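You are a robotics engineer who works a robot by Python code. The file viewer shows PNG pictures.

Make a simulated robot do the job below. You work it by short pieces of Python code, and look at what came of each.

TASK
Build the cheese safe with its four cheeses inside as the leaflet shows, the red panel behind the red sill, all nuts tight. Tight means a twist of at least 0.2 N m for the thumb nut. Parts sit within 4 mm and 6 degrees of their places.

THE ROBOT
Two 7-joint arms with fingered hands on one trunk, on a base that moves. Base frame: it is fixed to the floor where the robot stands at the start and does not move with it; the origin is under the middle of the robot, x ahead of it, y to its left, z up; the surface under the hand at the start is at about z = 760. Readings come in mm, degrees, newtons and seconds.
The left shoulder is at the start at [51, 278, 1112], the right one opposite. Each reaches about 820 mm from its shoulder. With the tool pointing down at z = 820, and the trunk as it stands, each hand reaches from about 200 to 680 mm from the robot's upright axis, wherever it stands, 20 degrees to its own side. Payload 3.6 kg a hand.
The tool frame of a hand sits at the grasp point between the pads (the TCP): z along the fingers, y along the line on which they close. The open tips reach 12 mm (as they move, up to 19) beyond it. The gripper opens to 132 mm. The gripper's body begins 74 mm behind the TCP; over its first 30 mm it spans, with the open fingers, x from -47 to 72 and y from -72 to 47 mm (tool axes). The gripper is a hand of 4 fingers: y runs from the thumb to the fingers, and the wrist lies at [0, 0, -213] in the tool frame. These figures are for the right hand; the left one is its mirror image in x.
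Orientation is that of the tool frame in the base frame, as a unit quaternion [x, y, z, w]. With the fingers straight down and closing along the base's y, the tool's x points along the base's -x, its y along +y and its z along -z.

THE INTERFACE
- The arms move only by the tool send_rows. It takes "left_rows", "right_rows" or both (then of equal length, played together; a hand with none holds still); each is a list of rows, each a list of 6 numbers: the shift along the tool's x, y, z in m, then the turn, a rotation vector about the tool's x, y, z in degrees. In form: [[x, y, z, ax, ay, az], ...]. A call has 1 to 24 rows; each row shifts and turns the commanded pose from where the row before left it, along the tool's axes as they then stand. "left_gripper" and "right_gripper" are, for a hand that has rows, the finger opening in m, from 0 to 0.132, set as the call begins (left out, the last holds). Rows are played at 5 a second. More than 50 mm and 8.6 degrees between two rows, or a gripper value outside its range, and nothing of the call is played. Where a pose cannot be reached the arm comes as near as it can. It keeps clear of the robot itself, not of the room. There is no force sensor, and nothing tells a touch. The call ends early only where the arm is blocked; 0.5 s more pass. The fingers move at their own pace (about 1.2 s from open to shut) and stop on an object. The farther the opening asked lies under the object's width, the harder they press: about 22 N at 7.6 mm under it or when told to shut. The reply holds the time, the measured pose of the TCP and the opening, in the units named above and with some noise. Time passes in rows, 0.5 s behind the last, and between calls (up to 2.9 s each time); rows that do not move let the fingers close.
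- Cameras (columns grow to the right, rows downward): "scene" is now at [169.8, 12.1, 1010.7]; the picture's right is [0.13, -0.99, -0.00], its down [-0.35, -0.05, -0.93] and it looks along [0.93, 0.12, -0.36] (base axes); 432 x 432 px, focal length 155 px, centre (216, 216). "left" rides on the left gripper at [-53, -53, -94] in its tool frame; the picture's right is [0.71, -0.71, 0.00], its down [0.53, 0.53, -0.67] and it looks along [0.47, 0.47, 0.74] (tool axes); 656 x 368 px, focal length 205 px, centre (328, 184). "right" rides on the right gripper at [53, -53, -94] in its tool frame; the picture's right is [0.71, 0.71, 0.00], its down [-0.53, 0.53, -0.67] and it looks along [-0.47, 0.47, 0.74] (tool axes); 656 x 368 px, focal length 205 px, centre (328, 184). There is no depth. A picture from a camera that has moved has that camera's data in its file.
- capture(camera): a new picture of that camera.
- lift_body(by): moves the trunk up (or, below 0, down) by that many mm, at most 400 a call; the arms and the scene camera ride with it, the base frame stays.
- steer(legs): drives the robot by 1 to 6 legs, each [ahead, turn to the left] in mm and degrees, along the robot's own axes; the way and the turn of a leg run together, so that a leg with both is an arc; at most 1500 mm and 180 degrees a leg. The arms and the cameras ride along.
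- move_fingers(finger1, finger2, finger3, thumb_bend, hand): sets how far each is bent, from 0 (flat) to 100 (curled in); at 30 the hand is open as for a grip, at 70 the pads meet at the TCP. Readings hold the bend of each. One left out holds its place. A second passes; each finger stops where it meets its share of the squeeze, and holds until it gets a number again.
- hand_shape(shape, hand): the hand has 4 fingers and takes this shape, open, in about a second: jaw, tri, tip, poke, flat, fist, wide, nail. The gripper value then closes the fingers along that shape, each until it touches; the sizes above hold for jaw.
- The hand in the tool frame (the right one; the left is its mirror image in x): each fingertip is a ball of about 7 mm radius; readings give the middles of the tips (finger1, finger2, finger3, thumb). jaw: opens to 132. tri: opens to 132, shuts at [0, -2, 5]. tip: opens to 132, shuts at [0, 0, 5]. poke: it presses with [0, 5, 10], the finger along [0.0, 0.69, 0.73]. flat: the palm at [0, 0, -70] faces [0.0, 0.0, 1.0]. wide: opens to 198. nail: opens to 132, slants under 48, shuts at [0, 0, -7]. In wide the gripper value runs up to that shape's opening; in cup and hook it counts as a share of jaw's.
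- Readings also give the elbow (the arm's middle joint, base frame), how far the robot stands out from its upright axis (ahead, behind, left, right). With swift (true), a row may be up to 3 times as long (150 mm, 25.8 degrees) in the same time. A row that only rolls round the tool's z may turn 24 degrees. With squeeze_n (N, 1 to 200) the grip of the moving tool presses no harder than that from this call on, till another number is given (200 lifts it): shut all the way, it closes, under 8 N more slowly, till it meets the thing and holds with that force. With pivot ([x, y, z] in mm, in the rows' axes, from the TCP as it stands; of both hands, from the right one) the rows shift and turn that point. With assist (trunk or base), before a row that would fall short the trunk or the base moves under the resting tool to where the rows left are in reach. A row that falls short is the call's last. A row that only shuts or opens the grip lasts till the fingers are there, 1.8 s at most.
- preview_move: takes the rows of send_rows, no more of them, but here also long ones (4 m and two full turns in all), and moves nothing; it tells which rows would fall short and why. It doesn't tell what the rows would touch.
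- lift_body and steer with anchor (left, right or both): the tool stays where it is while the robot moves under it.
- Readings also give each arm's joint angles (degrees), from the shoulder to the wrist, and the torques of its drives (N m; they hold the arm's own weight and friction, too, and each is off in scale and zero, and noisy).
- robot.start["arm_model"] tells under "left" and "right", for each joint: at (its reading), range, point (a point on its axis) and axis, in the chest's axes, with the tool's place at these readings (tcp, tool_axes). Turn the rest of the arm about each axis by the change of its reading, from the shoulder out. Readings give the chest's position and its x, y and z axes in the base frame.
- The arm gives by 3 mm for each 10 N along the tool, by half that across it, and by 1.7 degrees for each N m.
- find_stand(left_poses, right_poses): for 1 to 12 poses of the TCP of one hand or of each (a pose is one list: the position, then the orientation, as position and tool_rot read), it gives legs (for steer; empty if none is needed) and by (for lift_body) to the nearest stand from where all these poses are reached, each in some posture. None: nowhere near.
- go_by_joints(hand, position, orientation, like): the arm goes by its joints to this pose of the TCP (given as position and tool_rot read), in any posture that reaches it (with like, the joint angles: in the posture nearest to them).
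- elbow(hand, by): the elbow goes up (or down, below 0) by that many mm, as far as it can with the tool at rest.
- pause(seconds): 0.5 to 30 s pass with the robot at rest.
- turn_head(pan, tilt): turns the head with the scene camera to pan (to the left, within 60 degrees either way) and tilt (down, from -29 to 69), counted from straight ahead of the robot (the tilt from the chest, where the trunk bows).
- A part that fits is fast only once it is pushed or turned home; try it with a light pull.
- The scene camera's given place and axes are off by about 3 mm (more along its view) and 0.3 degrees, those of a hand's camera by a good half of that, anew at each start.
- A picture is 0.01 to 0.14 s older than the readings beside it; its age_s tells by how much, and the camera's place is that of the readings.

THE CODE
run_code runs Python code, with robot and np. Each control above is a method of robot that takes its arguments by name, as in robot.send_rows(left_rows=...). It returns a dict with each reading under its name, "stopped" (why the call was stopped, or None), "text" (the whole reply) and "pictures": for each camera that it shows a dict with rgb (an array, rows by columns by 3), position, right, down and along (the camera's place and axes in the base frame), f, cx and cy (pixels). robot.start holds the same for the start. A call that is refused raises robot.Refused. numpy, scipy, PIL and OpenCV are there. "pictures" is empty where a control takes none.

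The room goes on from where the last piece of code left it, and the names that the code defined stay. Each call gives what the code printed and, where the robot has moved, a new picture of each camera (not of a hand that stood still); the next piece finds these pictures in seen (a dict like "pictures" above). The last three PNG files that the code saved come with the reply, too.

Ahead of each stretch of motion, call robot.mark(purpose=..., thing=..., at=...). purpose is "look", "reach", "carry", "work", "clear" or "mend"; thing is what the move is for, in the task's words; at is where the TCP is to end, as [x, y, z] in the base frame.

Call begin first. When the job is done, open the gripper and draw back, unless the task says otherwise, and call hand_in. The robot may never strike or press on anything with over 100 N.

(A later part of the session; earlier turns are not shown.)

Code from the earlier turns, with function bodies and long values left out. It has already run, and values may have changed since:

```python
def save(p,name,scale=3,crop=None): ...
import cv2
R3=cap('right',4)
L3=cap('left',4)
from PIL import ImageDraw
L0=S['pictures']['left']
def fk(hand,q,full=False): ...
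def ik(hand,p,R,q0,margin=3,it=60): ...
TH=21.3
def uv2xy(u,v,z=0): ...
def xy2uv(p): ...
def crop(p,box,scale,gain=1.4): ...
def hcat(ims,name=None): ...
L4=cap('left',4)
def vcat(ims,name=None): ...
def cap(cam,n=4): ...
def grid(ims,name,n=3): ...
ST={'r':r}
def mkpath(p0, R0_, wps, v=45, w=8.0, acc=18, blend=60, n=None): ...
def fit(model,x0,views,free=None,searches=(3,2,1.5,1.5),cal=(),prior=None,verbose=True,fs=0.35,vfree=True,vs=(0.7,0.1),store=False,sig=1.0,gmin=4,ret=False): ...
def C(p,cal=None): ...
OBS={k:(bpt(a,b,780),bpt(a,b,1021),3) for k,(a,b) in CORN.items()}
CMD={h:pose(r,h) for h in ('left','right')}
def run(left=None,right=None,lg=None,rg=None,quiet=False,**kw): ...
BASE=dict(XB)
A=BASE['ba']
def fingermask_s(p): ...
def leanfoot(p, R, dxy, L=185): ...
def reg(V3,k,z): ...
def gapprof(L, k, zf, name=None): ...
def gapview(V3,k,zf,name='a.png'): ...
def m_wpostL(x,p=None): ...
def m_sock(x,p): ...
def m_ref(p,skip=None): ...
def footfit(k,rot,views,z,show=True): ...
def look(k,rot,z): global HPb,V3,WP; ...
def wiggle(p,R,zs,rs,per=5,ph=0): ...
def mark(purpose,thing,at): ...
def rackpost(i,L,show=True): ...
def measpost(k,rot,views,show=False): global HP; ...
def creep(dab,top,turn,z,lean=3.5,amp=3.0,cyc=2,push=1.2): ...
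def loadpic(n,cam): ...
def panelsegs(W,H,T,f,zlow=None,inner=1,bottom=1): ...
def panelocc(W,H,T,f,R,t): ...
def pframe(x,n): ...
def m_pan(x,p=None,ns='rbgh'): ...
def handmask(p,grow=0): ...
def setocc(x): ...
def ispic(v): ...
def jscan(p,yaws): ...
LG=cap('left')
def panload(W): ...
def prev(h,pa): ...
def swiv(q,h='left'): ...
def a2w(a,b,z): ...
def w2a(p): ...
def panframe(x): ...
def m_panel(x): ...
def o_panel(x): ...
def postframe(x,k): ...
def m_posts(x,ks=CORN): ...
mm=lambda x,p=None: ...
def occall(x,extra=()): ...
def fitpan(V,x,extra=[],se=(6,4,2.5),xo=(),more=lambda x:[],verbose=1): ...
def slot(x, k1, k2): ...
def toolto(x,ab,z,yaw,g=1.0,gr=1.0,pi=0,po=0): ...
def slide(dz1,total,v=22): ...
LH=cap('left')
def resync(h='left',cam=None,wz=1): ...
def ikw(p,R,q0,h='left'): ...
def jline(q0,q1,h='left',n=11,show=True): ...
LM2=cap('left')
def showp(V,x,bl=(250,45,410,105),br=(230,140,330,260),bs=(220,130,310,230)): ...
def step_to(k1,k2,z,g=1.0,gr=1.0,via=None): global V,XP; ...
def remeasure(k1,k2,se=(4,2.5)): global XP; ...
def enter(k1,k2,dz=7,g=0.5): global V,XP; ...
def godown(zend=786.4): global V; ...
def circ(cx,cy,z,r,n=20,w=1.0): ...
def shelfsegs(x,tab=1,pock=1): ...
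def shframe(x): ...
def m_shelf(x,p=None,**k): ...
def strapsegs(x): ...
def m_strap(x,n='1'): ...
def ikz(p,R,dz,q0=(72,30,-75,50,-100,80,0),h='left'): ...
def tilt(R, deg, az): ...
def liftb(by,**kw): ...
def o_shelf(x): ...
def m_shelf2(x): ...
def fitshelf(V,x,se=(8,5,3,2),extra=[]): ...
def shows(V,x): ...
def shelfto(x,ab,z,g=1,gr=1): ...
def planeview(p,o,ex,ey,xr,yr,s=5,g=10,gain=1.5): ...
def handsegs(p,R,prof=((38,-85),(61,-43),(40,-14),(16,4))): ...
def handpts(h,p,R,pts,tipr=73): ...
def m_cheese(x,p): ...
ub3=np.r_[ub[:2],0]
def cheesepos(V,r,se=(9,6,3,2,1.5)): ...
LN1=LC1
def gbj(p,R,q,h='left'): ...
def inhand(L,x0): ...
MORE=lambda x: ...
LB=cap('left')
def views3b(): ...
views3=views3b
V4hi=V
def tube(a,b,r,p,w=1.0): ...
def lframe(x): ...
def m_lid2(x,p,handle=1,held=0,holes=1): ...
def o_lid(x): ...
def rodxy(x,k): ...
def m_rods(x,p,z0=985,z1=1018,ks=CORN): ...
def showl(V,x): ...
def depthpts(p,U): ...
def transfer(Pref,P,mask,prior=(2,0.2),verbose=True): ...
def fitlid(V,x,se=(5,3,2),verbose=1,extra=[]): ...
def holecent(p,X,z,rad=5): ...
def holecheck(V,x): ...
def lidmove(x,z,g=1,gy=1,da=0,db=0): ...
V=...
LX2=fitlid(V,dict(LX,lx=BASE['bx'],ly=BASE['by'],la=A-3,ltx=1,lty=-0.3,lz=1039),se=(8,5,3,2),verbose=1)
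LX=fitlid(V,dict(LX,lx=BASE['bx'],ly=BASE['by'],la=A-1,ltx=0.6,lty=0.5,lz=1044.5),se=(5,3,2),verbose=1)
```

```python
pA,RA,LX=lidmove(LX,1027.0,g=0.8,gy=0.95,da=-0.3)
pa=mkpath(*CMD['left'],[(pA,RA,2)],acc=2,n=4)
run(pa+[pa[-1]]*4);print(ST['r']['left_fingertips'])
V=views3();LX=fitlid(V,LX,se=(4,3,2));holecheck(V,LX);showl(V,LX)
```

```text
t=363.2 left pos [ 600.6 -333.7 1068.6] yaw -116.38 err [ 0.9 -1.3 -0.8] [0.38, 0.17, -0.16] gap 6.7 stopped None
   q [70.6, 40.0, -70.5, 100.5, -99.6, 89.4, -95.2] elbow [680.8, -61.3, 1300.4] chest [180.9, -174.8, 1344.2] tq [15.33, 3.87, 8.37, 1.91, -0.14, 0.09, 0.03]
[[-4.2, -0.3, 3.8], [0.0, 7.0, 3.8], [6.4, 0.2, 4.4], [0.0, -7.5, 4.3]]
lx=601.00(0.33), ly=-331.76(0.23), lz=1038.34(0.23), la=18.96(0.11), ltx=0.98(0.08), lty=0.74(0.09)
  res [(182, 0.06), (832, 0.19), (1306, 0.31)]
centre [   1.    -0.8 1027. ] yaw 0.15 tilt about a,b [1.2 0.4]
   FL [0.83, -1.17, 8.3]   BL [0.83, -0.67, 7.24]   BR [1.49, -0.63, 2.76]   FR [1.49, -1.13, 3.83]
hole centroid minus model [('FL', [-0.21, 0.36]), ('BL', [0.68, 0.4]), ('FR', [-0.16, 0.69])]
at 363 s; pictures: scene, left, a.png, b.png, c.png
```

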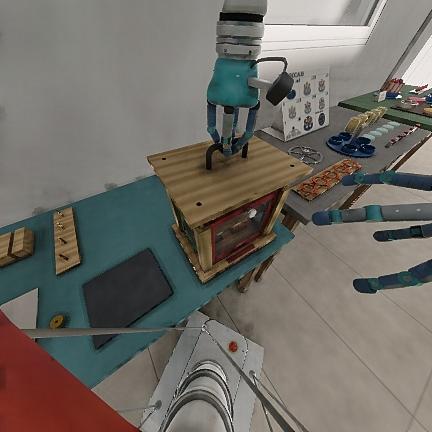

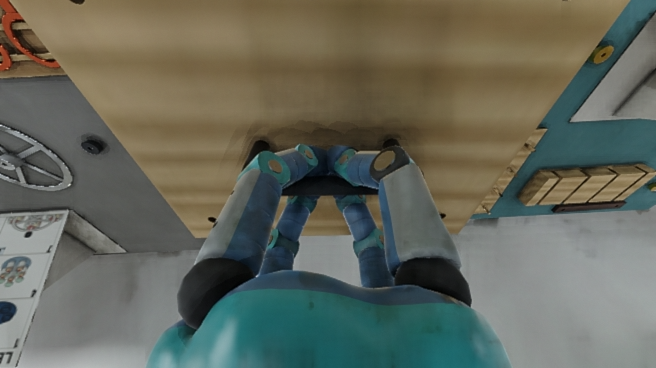

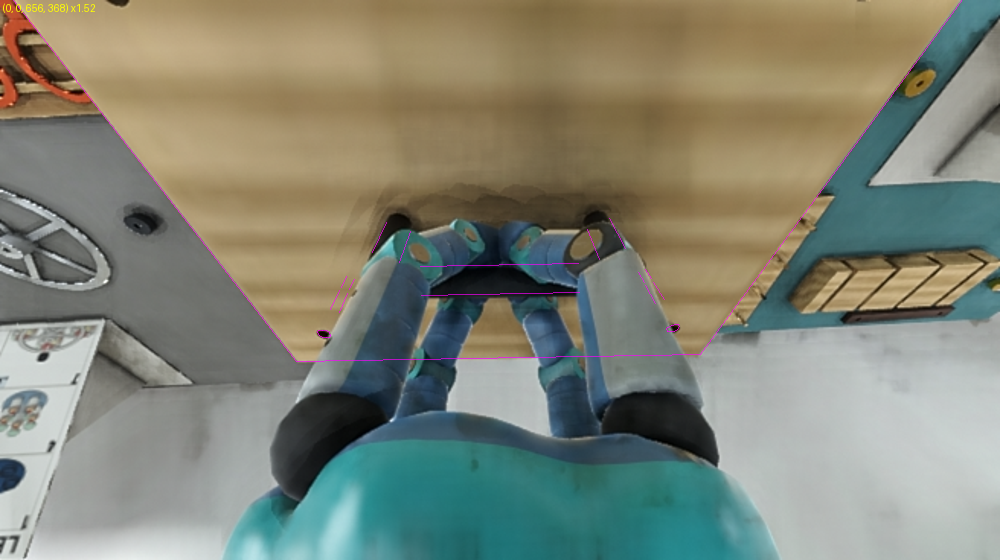

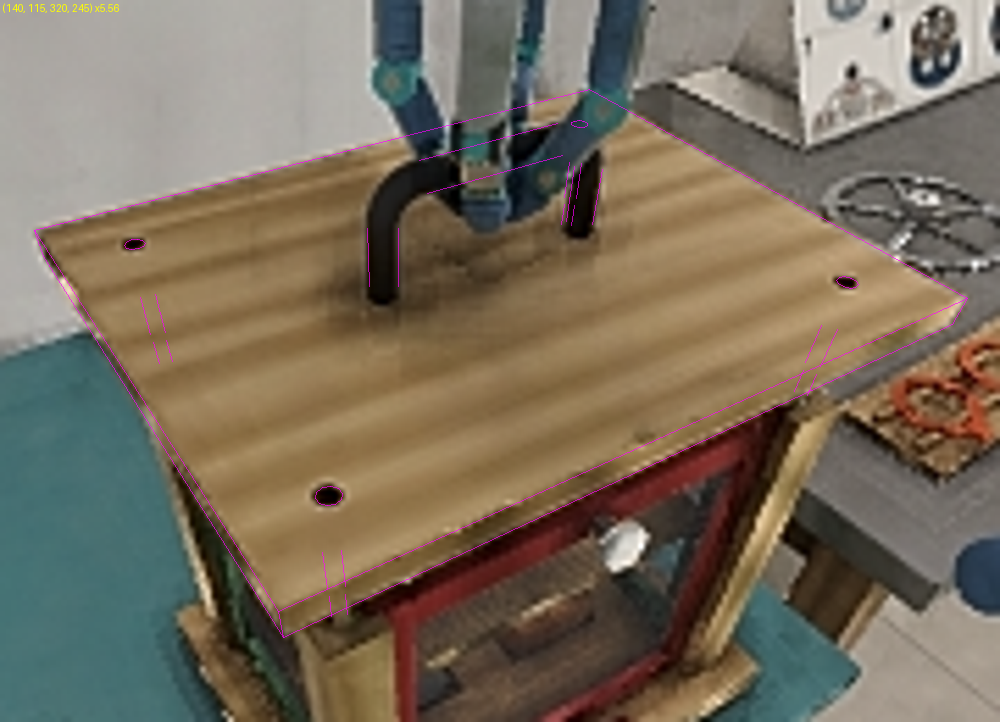

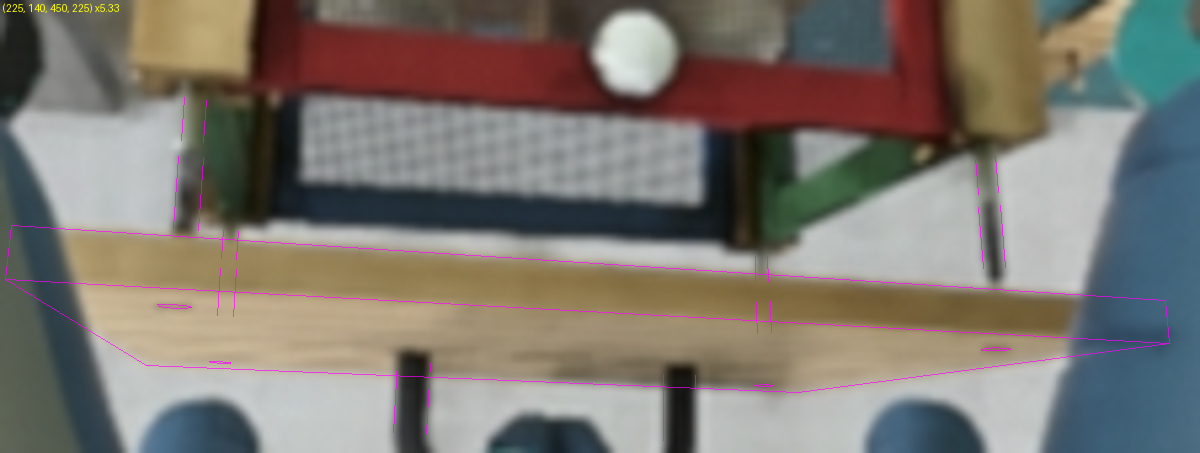

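```python
pA,RA,LX=lidmove(LX,1025.7,g=0.55,gy=0.7)
pa=mkpath(*CMD['left'],[(pA,RA,2)],acc=2,n=2)
run(pa+[pa[-1]]*1)
V=views3();LX=fitlid(V,LX,se=(4,3,2));holecheck(V,LX)
```

```text
t=364.1 left pos [ 600.7 -333.9 1066.9] yaw -116.38 err [ 1.8 -1.8 -1.2] [0.38, 0.16, -0.04] gap 6.7 stopped None
   q [70.4, 39.9, -70.7, 100.6, -99.8, 89.2, -95.0] elbow [678.9, -62.3, 1295.7] chest [180.9, -174.9, 1344.2] tq [15.7, 3.38, 8.34, 1.81, -0.12, 0.12, 0.06]
lx=600.30(0.33), ly=-331.27(0.23), lz=1035.75(0.23), la=18.85(0.11), ltx=1.17(0.09), lty=0.44(0.09)
  res [(185, 0.07), (815, 0.18), (1289, 0.35)]
centre [   0.6   -0.1 1024.5] yaw 0.04 tilt about a,b [1.2 0. ]
   FL [0.59, -0.31, 5.39]   BL [0.59, -0.12, 5.29]   BR [0.84, -0.07, 0.51]   FR [0.84, -0.25, 0.61]
hole centroid minus model [('FL', [-0.29, 0.55]), ('BL', [0.45, 0.3]), ('FR', [0.44, -0.39])]
at 364 s; pictures: scene
```

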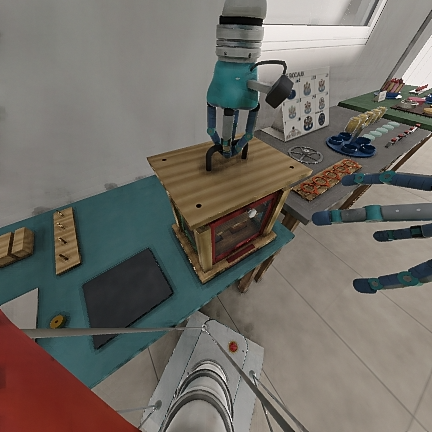

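```python
pA,RA,y=lidmove(LX,1024.3,g=0.65,gy=0.0)
mark('carry','lid',pA-[0,0,43])
run([(pA-[0,0,d],RA) for d in (0,0.7,2,3.5,5,6.5,8)])
V=views3()
cands=[fitlid(V,dict(y,lz=y['lz']-dz,ltx=tx,lty=ty),se=(3,2),verbose=1) for dz,tx,ty in ((8,1.1,.4),(3,0,0))]
for c in cands:holecheck(V,c)
showl(V,cands[0])
```

```text
t=366.0 left pos [ 599.6 -330.8 1059.7] yaw -116.38 err [ 1.1  1.3 -0.2] [0.38, 0.16, -0.04] gap 6.7 stopped None
   q [69.8, 39.7, -71.1, 100.6, -100.5, 88.7, -94.9] elbow [680.3, -60.9, 1297.0] chest [180.8, -174.9, 1344.2] tq [14.53, 4.45, 8.19, 2.24, -0.18, 0.03, 0.03]
lx=599.07(0.33), ly=-330.55(0.23), lz=1028.97(0.24), la=18.76(0.11), ltx=1.25(0.09), lty=0.62(0.09)
  res [(181, 0.07), (793, 0.19), (1270, 0.33)]
centre [  -0.4    1.  1017.7] yaw -0.05 tilt about a,b [1.4 0.2]
   FL [-0.19, 0.91, -0.93]   BL [-0.2, 0.86, -1.43]   BR [-0.29, 0.92, -6.74]   FR [-0.29, 0.98, -6.23]
lx=599.15(0.34), ly=-330.36(0.25), lz=1028.83(0.29), la=18.97(0.13), ltx=1.37(0.11), lty=0.76(0.12)
  res [(90, 0.06), (739, 0.18), (1205, 0.34)]
centre [  -0.3    1.1 1017.5] yaw 0.16 tilt about a,b [1.5 0.3]
   FL [-0.48, 0.78, -0.65]   BL [-0.48, 1.33, -1.4]   BR [0.24, 1.41, -7.31]   FR [0.24, 0.86, -6.56]
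hole centroid minus model [('FL', [-0.41, -0.06]), ('BL', [0.18, -0.06]), ('FR', [0.07, -0.3])]
hole centroid minus model [('FL', [-0.38, 0.19]), ('BL', [0.4, -0.49]), ('FR', [-0.2, -0.64])]
at 366 s; pictures: scene, left, a.png, b.png, c.png
```

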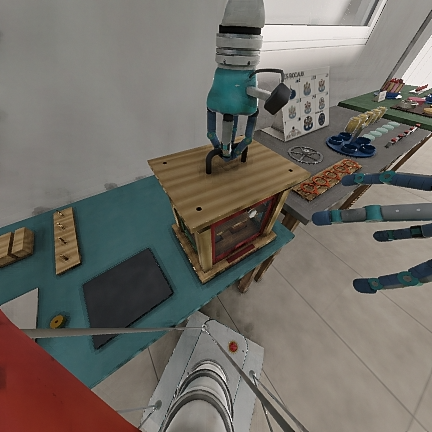

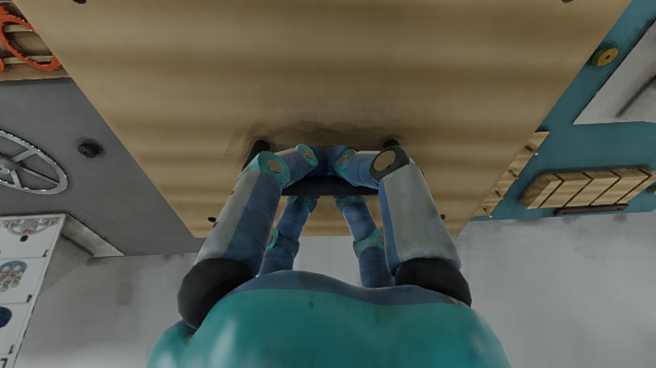

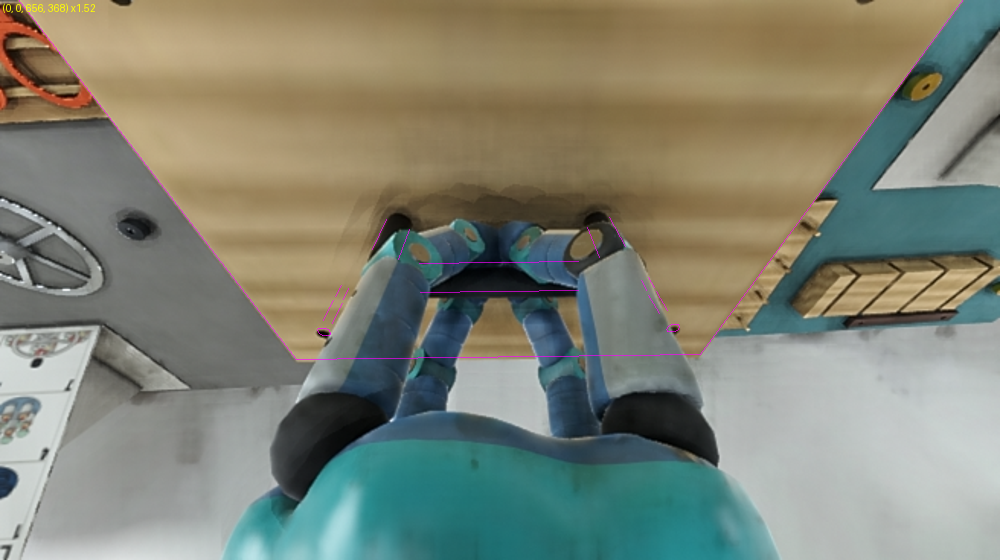

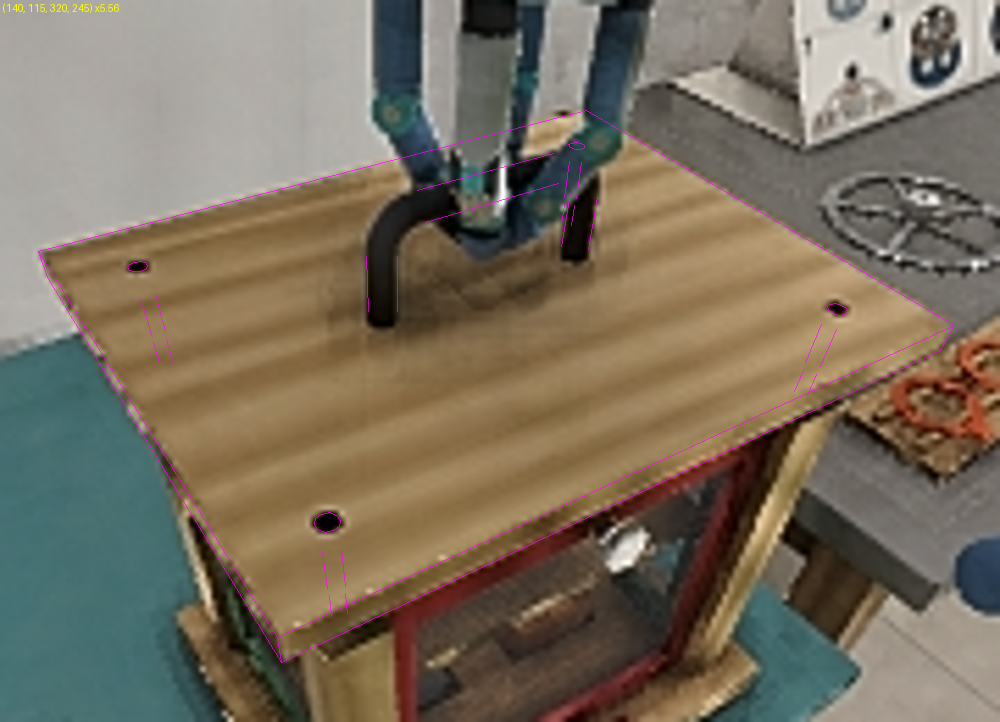

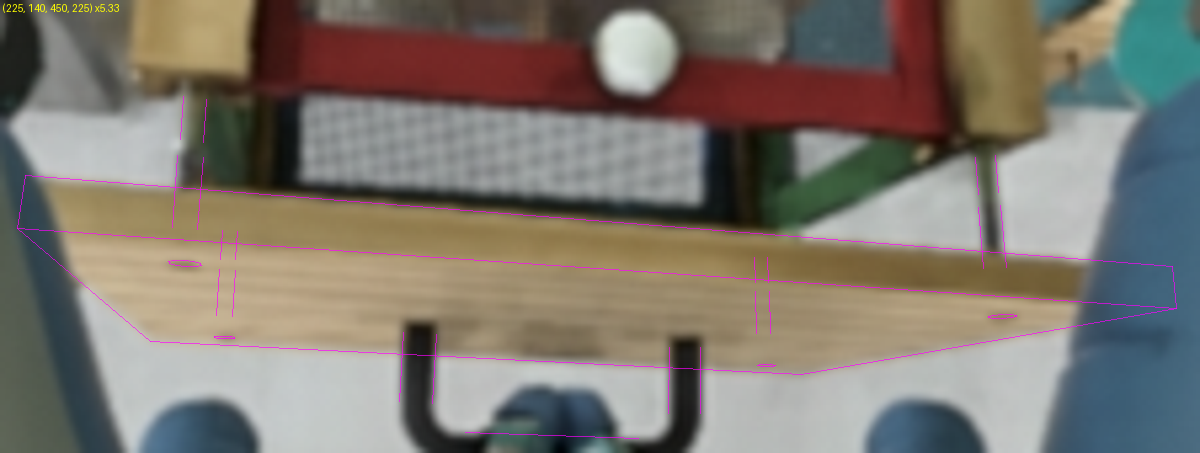

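```python
LX=cands[0];p0,R0_=CMD['left'];pA=p0-ub3*0.6
run([(pA-[0,0,d],R0_) for d in (0,1.5,3,4.5,6)])
V=views3()
LX=fitlid(V,dict(LX,lz=LX['lz']-5.5),se=(4,3,2));holecheck(V,LX)
showl(V,LX)
```

```text
t=367.5 left pos [ 598.1 -331.4 1054.5] yaw -116.38 err [-0.6  1.3  0.6] [0.38, 0.16, -0.04] gap 6.7 stopped None
   q [69.3, 39.3, -71.6, 100.1, -101.2, 88.1, -95.1] elbow [680.2, -60.3, 1293.0] chest [180.9, -174.8, 1344.2] tq [14.62, 4.31, 8.14, 2.26, -0.18, 0.06, 0.03]
lx=598.94(0.33), ly=-330.67(0.25), lz=1022.40(0.24), la=18.66(0.11), ltx=1.08(0.08), lty=0.85(0.09)
  res [(185, 0.07), (778, 0.2), (1268, 0.31)]
centre [  -0.6    0.9 1011.1] yaw -0.15 tilt about a,b [1.3 0.5]
   FL [-0.22, 0.96, -7.28]   BL [-0.23, 0.64, -8.55]   BR [-0.7, 0.7, -13.53]   FR [-0.7, 1.01, -12.26]
hole centroid minus model [('FL', [-0.04, -0.27]), ('BL', [1.11, -0.13]), ('FR', [-1.8, -0.55])]
at 367 s; pictures: scene, left, a.png, b.png, c.png
```

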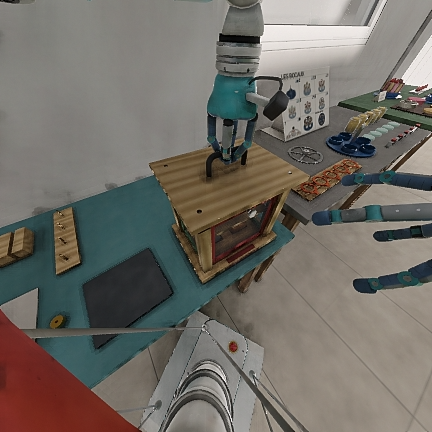

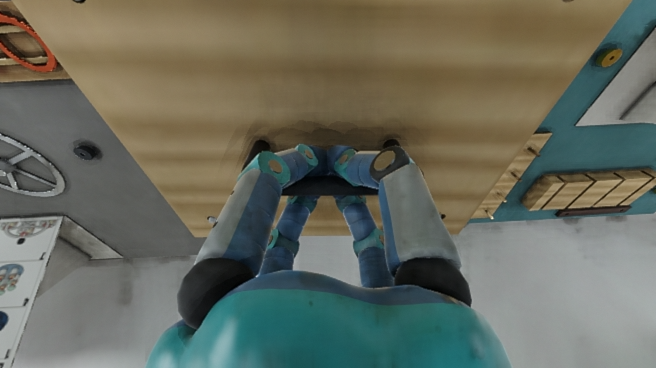

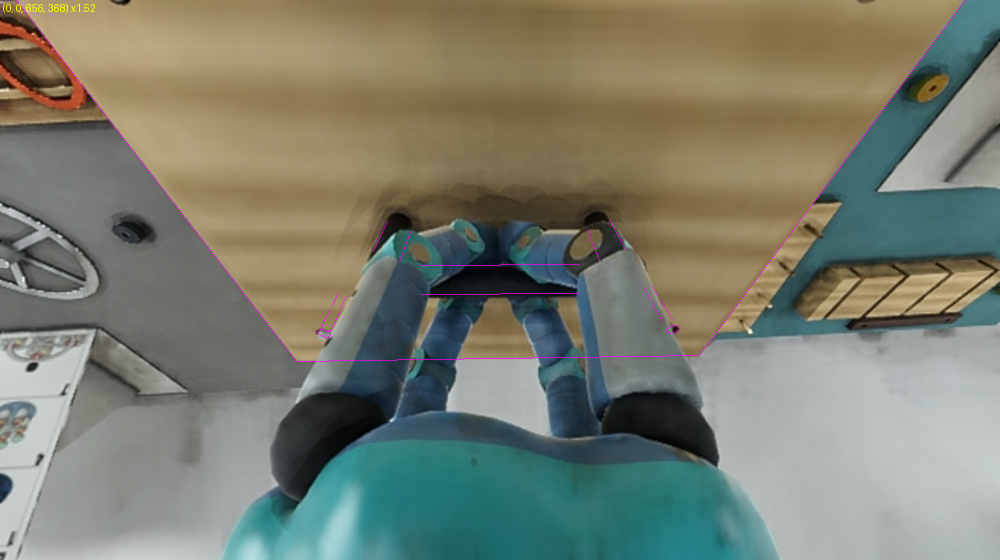

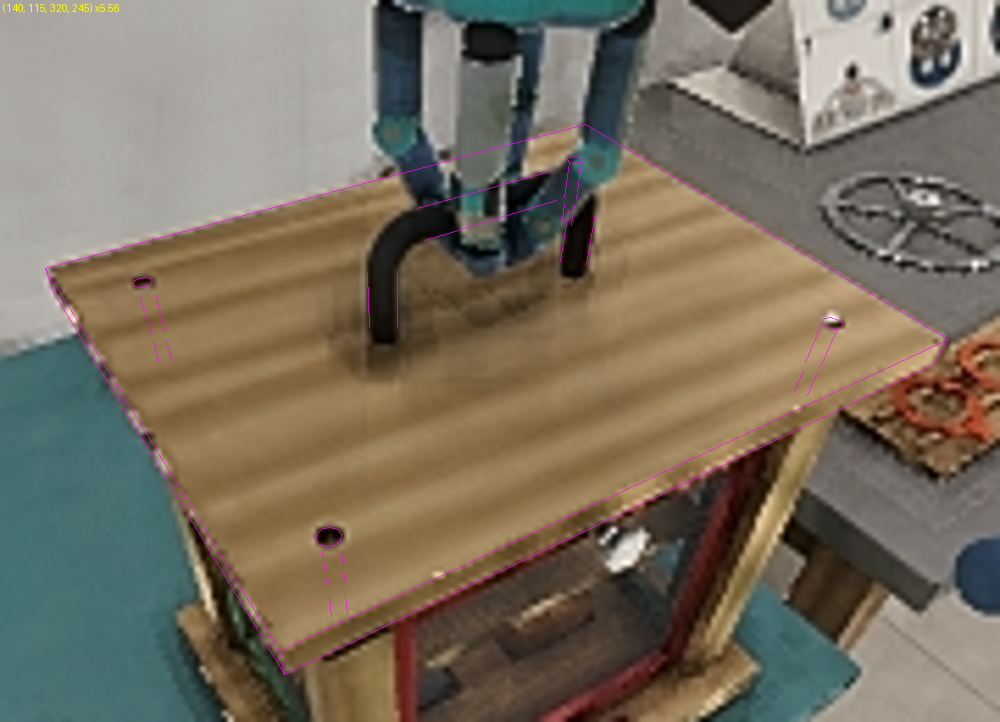

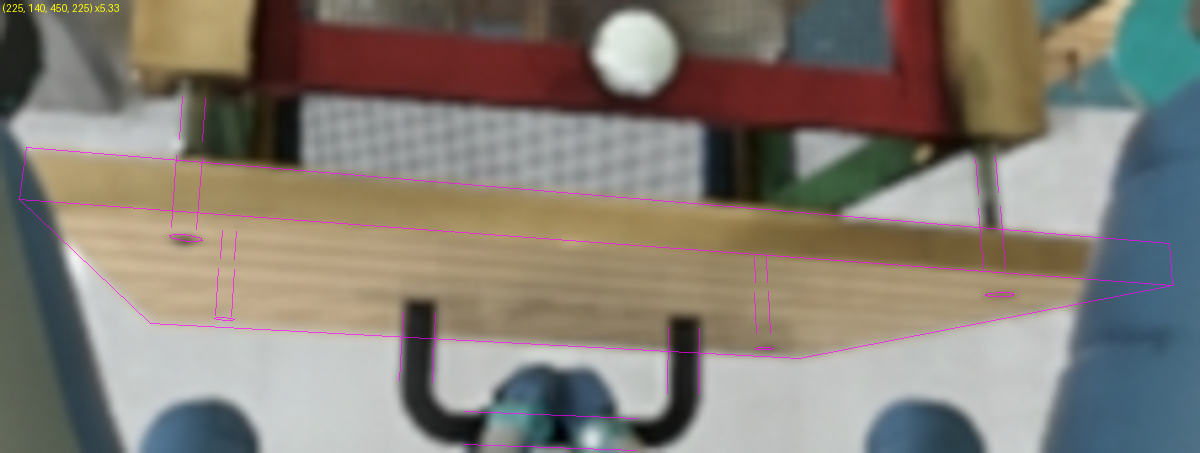

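```python
p0,R0_=CMD['left'];pe=p0-ub3*0.4-[0,0,30.1+2.5]
run(mkpath(p0,R0_,[(pe+[0,0,8],None,7,0),(pe,None,3)],acc=4))
V=views3()
LX=fitlid(V,dict(LX,lz=992.4,ltx=0,lty=0),se=(4,3,2))
showl(V,LX)
```

```text
t=369.4 left pos [ 597.9 -331.5 1022.6] yaw -116.39 err [-0.9  1.6  1.3] [0.18, 0.04, -0.04] gap 6.7 stopped None
   q [66.9, 37.9, -73.6, 98.0, -104.2, 85.3, -96.0] elbow [673.1, -59.1, 1277.0] chest [180.5, -174.7, 1344.2] tq [13.24, 3.21, 6.96, 1.96, -0.18, 0.09, 0.01]
lx=599.78(0.33), ly=-331.93(0.24), lz=993.42(0.29), la=18.89(0.11), ltx=0.07(0.09), lty=-0.02(0.10)
  res [(196, 0.06), (719, 0.23), (1181, 0.26)]
centre [ -0.1  -0.8 982.1] yaw 0.08 tilt about a,b [ 0.1 -0. ]
   FL [-0.19, -1.04, -39.32]   BL [-0.19, -0.73, -39.22]   BR [0.24, -0.73, -39.46]   FR [0.24, -1.04, -39.56]
at 369 s; pictures: scene, left, a.png, b.png, c.png
```

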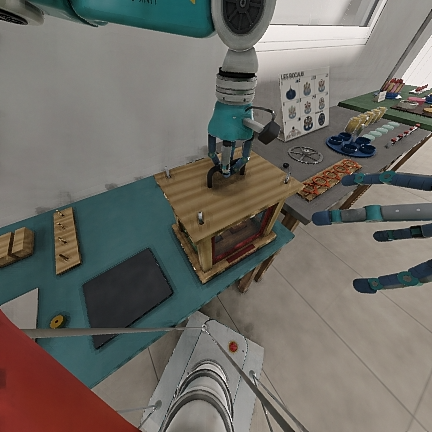

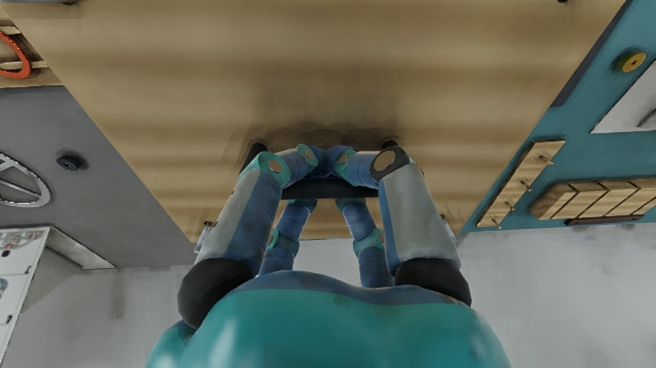

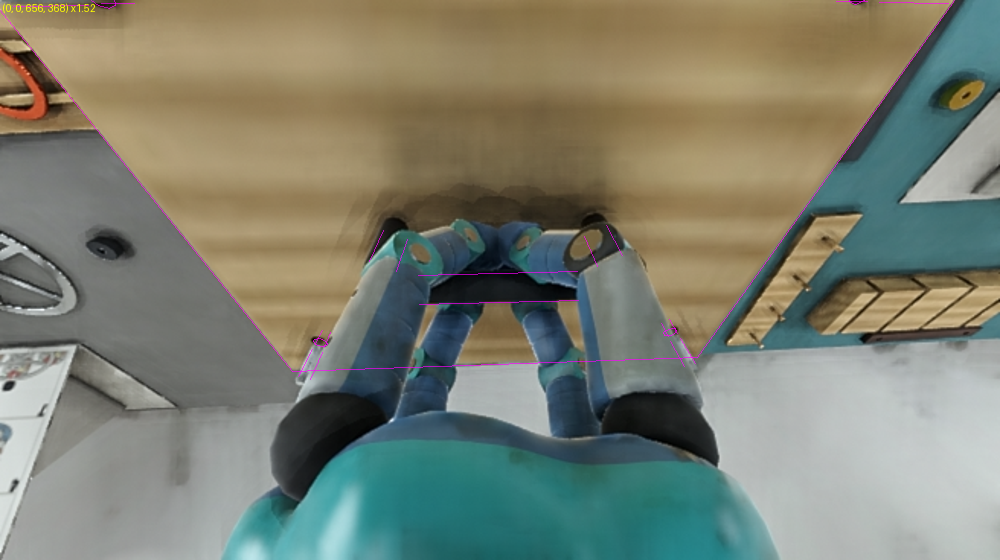

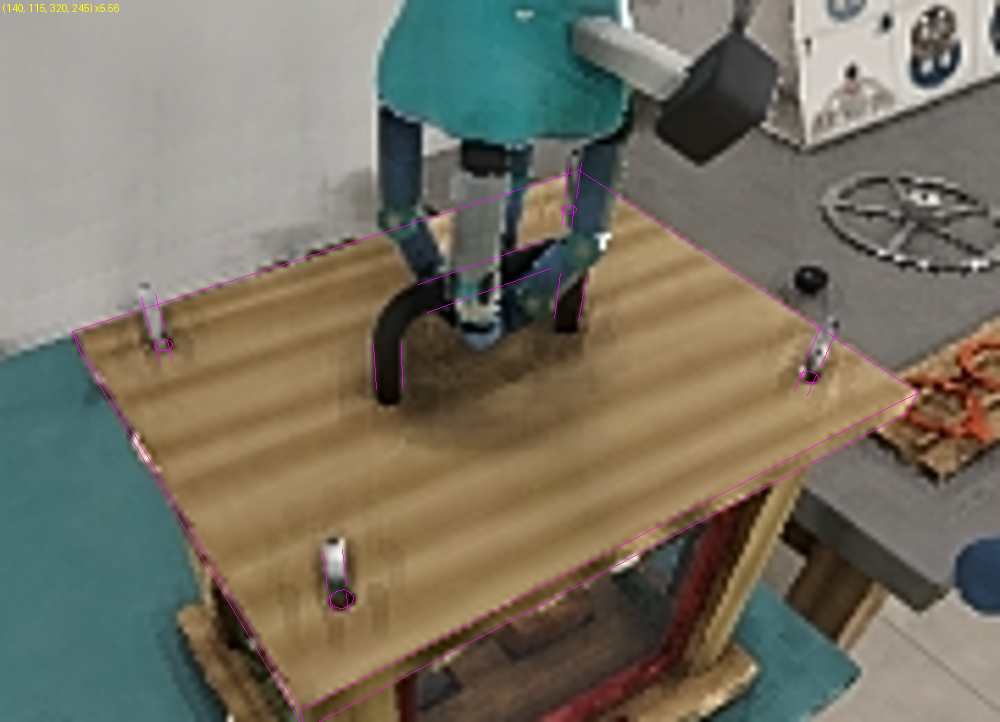

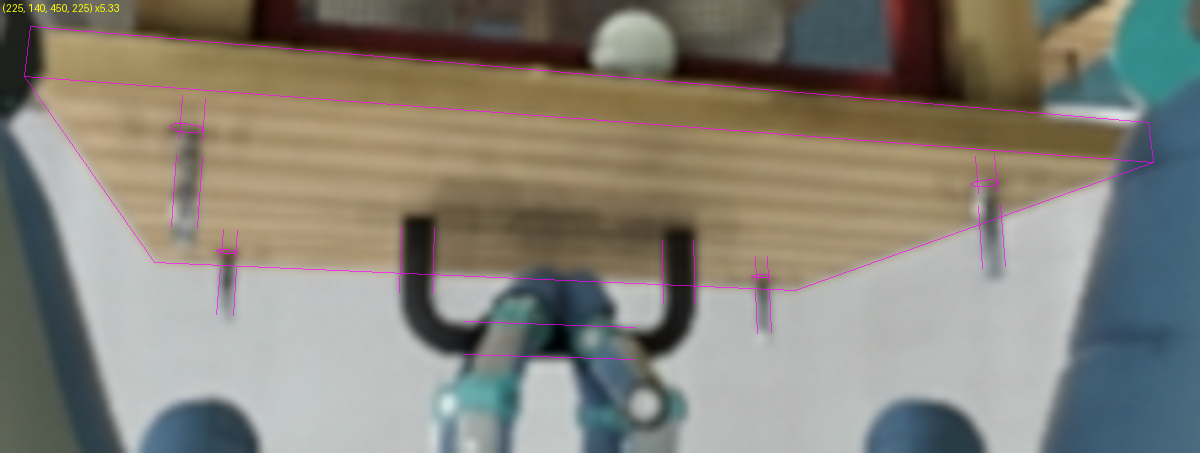

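```python
def orthouv(p,z,ur,vr,s=2,g=50):
    o=np.r_[uv2xy(0,0)[:2],z];eu_=np.r_[np.cos(np.radians(TH)),np.sin(np.radians(TH)),0];ev_=np.r_[-eu_[1],eu_[0],0]
    return planeview(p,o,-ev_,eu_,(-vr[1],-vr[0]),ur,s,g)
print(uv2xy(0,0),xy2uv(600,665),xy2uv(523,627),xy2uv(458,578),xy2uv(715,590),xy2uv(503,197),xy2uv(354,582))
grid([orthouv(q,772,(480,930),(100,500),1.5) for q in (LB,LG,L3,LH,LM2,L0)],'a.png',3)
grid([orthouv(q,772,(350,930),(-150,500),1.0) for q in (V4hi[0],L4,R3,LN1)],'b.png',2)
```

```text
Traceback (most recent call last):
  File "code199", line 4, in <module>
    print(uv2xy(0,0),xy2uv(600,665),xy2uv(523,627),xy2uv(458,578),xy2uv(715,590),xy2uv(503,197),xy2uv(354,582))
                     ~~~~~^^^^^^^^^
TypeError: xy2uv() takes 1 positional argument but 2 were given
at 369 s; pictures: none, as the robot has not moved
```

```python
import inspect
L=cap('left');P=cap('scene');R=cap('right')
save(cv2.resize(P['rgb'],None,fx=2.2,fy=2.2,interpolation=cv2.INTER_CUBIC),'p.png') if False else None
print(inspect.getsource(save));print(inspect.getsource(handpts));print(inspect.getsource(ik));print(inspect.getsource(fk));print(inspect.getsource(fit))
for k,v in OBS.items():print(k,v)
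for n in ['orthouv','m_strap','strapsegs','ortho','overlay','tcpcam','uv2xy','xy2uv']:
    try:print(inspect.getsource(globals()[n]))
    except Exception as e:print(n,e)
```

```text
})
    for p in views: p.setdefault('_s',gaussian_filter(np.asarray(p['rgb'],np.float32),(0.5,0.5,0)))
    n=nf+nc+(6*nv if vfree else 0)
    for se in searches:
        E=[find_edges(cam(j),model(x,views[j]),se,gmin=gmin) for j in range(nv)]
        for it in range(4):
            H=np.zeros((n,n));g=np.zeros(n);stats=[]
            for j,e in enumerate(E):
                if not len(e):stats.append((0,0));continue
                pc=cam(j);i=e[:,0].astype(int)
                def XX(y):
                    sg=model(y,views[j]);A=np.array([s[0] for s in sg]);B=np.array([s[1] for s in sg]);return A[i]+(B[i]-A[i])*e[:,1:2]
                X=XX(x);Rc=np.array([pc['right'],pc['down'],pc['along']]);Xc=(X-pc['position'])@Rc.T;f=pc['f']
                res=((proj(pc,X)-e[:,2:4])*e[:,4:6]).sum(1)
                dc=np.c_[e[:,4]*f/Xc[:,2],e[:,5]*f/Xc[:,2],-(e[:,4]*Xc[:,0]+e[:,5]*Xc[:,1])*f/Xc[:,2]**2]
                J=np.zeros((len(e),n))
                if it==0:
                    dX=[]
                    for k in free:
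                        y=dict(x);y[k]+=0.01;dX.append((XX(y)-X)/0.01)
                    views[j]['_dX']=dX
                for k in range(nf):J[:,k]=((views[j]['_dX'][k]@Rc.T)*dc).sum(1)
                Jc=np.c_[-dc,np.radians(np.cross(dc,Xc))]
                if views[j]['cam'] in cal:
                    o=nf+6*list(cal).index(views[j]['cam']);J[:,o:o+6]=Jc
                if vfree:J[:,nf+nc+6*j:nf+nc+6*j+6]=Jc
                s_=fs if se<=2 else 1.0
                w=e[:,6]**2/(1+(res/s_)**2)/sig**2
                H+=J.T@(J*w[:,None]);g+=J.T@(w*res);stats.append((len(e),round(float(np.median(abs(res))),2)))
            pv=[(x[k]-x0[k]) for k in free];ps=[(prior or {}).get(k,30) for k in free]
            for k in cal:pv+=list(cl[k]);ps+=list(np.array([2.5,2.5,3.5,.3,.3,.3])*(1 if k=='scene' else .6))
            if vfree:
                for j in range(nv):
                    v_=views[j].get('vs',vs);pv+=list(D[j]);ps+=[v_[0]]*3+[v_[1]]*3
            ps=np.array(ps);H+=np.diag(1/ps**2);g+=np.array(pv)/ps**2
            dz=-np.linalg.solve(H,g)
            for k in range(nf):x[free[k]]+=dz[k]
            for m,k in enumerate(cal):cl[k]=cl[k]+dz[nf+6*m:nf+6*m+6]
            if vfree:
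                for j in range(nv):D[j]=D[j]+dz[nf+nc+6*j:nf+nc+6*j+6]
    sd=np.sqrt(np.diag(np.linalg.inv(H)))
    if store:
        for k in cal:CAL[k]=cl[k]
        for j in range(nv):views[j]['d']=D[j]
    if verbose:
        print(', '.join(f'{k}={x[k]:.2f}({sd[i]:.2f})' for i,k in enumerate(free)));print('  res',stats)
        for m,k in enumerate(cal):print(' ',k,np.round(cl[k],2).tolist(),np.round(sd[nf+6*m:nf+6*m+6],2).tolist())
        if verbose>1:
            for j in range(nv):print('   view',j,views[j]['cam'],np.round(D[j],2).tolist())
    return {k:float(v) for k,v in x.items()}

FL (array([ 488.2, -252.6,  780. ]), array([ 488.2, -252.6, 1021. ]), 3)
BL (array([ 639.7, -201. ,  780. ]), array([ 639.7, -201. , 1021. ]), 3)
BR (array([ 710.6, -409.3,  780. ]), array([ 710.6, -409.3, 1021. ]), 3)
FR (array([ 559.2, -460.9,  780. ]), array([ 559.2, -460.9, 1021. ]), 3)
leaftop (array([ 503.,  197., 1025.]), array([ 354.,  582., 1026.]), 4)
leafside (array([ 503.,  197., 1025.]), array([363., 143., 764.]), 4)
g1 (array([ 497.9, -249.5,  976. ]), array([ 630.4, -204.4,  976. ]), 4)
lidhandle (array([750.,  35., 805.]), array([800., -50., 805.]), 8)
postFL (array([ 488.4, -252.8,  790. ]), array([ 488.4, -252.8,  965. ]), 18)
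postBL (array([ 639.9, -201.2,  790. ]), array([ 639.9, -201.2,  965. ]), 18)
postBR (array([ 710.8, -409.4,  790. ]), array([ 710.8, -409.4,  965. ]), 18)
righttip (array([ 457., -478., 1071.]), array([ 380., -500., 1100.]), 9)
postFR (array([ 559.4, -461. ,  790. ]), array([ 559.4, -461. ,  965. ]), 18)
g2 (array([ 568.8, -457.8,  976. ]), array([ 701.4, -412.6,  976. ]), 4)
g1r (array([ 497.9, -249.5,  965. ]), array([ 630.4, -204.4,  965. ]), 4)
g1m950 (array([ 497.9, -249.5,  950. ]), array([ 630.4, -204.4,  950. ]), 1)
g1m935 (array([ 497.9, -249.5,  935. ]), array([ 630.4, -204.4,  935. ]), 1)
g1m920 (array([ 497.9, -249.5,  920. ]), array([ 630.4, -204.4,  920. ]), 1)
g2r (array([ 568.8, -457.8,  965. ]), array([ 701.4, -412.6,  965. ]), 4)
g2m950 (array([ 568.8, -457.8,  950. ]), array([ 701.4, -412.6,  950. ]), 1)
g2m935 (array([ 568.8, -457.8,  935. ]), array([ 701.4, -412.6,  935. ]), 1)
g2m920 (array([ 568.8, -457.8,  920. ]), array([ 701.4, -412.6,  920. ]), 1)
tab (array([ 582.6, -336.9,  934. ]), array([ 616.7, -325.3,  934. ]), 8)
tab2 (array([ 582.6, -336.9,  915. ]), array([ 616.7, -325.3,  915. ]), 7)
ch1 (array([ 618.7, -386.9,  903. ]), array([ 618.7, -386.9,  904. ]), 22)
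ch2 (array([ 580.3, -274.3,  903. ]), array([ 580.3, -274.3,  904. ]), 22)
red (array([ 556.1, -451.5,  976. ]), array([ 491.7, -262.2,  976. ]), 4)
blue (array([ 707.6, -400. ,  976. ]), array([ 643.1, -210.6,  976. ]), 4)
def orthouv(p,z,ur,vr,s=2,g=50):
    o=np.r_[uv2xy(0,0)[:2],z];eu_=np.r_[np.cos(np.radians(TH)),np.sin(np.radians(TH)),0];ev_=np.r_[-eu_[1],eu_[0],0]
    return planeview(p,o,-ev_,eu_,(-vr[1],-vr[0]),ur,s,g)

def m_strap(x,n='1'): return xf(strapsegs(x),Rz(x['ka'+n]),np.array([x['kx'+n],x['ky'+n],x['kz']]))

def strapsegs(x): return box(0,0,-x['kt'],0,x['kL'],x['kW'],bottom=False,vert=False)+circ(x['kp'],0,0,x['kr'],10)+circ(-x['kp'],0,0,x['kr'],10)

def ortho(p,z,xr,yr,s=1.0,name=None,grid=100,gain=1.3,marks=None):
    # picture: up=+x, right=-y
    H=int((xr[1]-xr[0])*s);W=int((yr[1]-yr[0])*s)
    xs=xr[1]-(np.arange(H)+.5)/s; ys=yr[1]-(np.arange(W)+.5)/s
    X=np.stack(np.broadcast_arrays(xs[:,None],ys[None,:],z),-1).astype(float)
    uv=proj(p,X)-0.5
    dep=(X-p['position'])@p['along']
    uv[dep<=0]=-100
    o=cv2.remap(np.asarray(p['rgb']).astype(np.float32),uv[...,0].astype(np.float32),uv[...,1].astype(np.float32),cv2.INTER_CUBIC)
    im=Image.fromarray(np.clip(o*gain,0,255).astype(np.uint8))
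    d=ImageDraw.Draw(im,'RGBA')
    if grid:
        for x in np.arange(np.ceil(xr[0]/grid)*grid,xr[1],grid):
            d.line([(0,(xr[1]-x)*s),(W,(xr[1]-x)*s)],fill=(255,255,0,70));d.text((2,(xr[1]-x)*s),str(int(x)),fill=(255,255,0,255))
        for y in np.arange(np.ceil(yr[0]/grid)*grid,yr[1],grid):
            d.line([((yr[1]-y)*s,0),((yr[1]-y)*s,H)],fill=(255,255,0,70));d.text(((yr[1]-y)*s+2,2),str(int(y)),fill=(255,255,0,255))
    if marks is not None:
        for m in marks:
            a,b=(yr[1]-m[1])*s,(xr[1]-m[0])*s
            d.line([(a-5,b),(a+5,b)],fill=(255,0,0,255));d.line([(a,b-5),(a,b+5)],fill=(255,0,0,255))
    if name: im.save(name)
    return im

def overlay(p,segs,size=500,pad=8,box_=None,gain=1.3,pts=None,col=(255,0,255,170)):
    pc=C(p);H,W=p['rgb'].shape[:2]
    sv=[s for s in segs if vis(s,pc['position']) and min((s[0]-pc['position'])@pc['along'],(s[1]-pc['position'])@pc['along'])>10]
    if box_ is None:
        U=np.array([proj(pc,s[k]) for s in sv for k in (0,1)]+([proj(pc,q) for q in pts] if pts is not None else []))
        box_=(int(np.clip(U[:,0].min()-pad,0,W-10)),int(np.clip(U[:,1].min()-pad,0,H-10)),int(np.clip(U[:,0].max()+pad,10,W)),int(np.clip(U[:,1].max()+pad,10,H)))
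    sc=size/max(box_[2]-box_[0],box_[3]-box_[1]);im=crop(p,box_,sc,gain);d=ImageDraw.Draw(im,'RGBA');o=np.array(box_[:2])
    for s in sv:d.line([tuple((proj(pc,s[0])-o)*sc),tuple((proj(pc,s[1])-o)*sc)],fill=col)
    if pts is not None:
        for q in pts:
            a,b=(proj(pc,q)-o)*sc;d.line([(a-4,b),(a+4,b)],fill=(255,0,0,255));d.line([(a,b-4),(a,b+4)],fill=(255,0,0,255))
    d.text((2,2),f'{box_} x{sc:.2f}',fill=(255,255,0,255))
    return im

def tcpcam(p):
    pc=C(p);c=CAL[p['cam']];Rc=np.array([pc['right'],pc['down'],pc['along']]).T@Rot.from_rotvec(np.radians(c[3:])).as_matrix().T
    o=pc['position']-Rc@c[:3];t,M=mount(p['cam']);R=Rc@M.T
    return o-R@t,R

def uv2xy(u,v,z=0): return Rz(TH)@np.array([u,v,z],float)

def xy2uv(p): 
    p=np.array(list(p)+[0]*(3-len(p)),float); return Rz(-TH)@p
at 369 s; pictures: none, as the robot has not moved
```

```python
save(crop(P,(0,0,432,432),2.3,1.2),'p.png')
save(hcat([crop(L,(0,0,656,368),1.2,1.2),crop(R,(0,0,656,368),1.2,1.2)]),'lr.png')
```

```text
at 369 s; pictures: none, as the robot has not moved
```

```python
crop(P,(0,0,432,432),2.3,1.2).save('p.png')
hcat([crop(L,(0,0,656,368),1.1,1.2),crop(R,(0,0,656,368),1.1,1.2)]).save('lr.png')
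```

```text
at 369 s; pictures: p.png, lr.png
```

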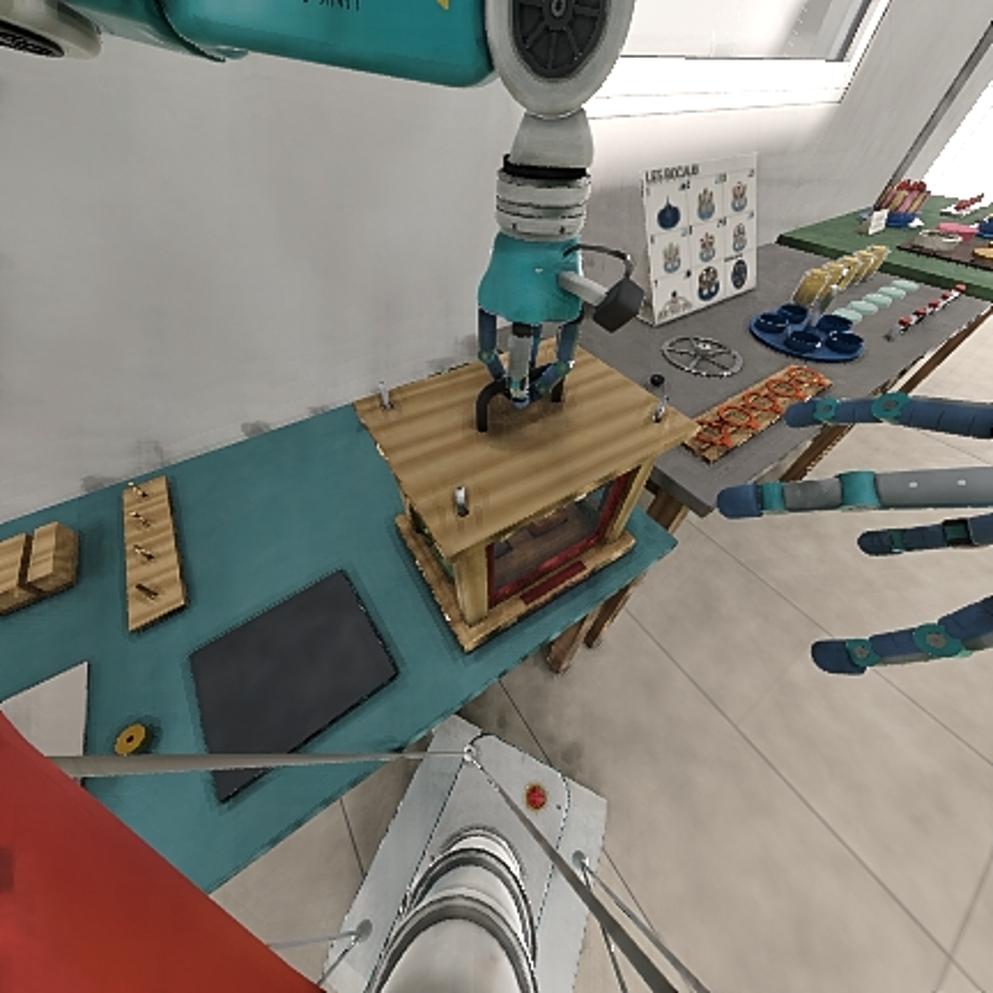

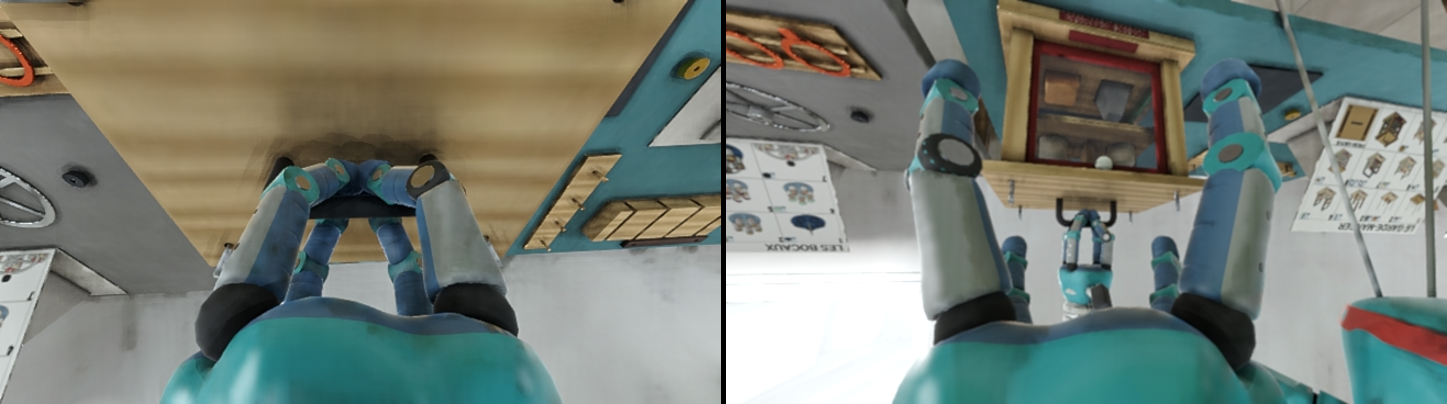

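```python
names=['LB','LB2','LR','LG','LG2','LH','L3','L0','LM','LM2','L4']
ims=[]
for n in names:
    p=globals()[n];pc=C(p);print(n,p['cam'],np.round(pc['position']),np.round(xy2uv(pc['position'])),np.round(pc['along'],2))
    im=crop(p,(0,0,p['rgb'].shape[1],p['rgb'].shape[0]),0.9,1.3);ImageDraw.Draw(im).text((3,3),n,fill=(255,255,0));ims.append(im)
vcat([hcat(ims[0:3]),hcat(ims[3:6])]).save('a.png');vcat([hcat(ims[6:9]),hcat(ims[9:11])]).save('b.png')
```

```text
LB left [ 701.  316. 1118.] [ 768.   40. 1118.] [-0.2  0.6 -0.7]
LB2 left [ 699.  317. 1050.] [ 767.   42. 1050.] [-0.2  0.6 -0.7]
LR left [ 760.  265. 1119.] [ 805.  -29. 1119.] [-0.2  0.6 -0.7]
LG left [ 675.  378. 1084.] [ 766.  107. 1084.] [-0.2  0.6 -0.7]
LG2 left [ 674.  382. 1050.] [ 767.  112. 1050.] [-0.2  0.6 -0.8]
LH left [ 590.  585. 1084.] [ 762.  331. 1084.] [ 0.2 -0.6 -0.7]
L3 left [ 457.  259. 1404.] [ 520.   75. 1404.] [-0.5  0.5 -0.7]
L0 left [ 458.  259. 1155.] [ 521.   75. 1155.] [-0.5  0.5 -0.7]
LM left [ 849.   56. 1275.] [ 812. -256. 1275.] [-0.7 -0.1 -0.7]
LM2 left [ 843.  -57. 1294.] [ 764. -359. 1294.] [-0.7  0.1 -0.7]
L4 left [ 700. -250. 1406.] [ 562. -488. 1406.] [-0.1  0.7 -0.7]
at 369 s; pictures: a.png, b.png
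```

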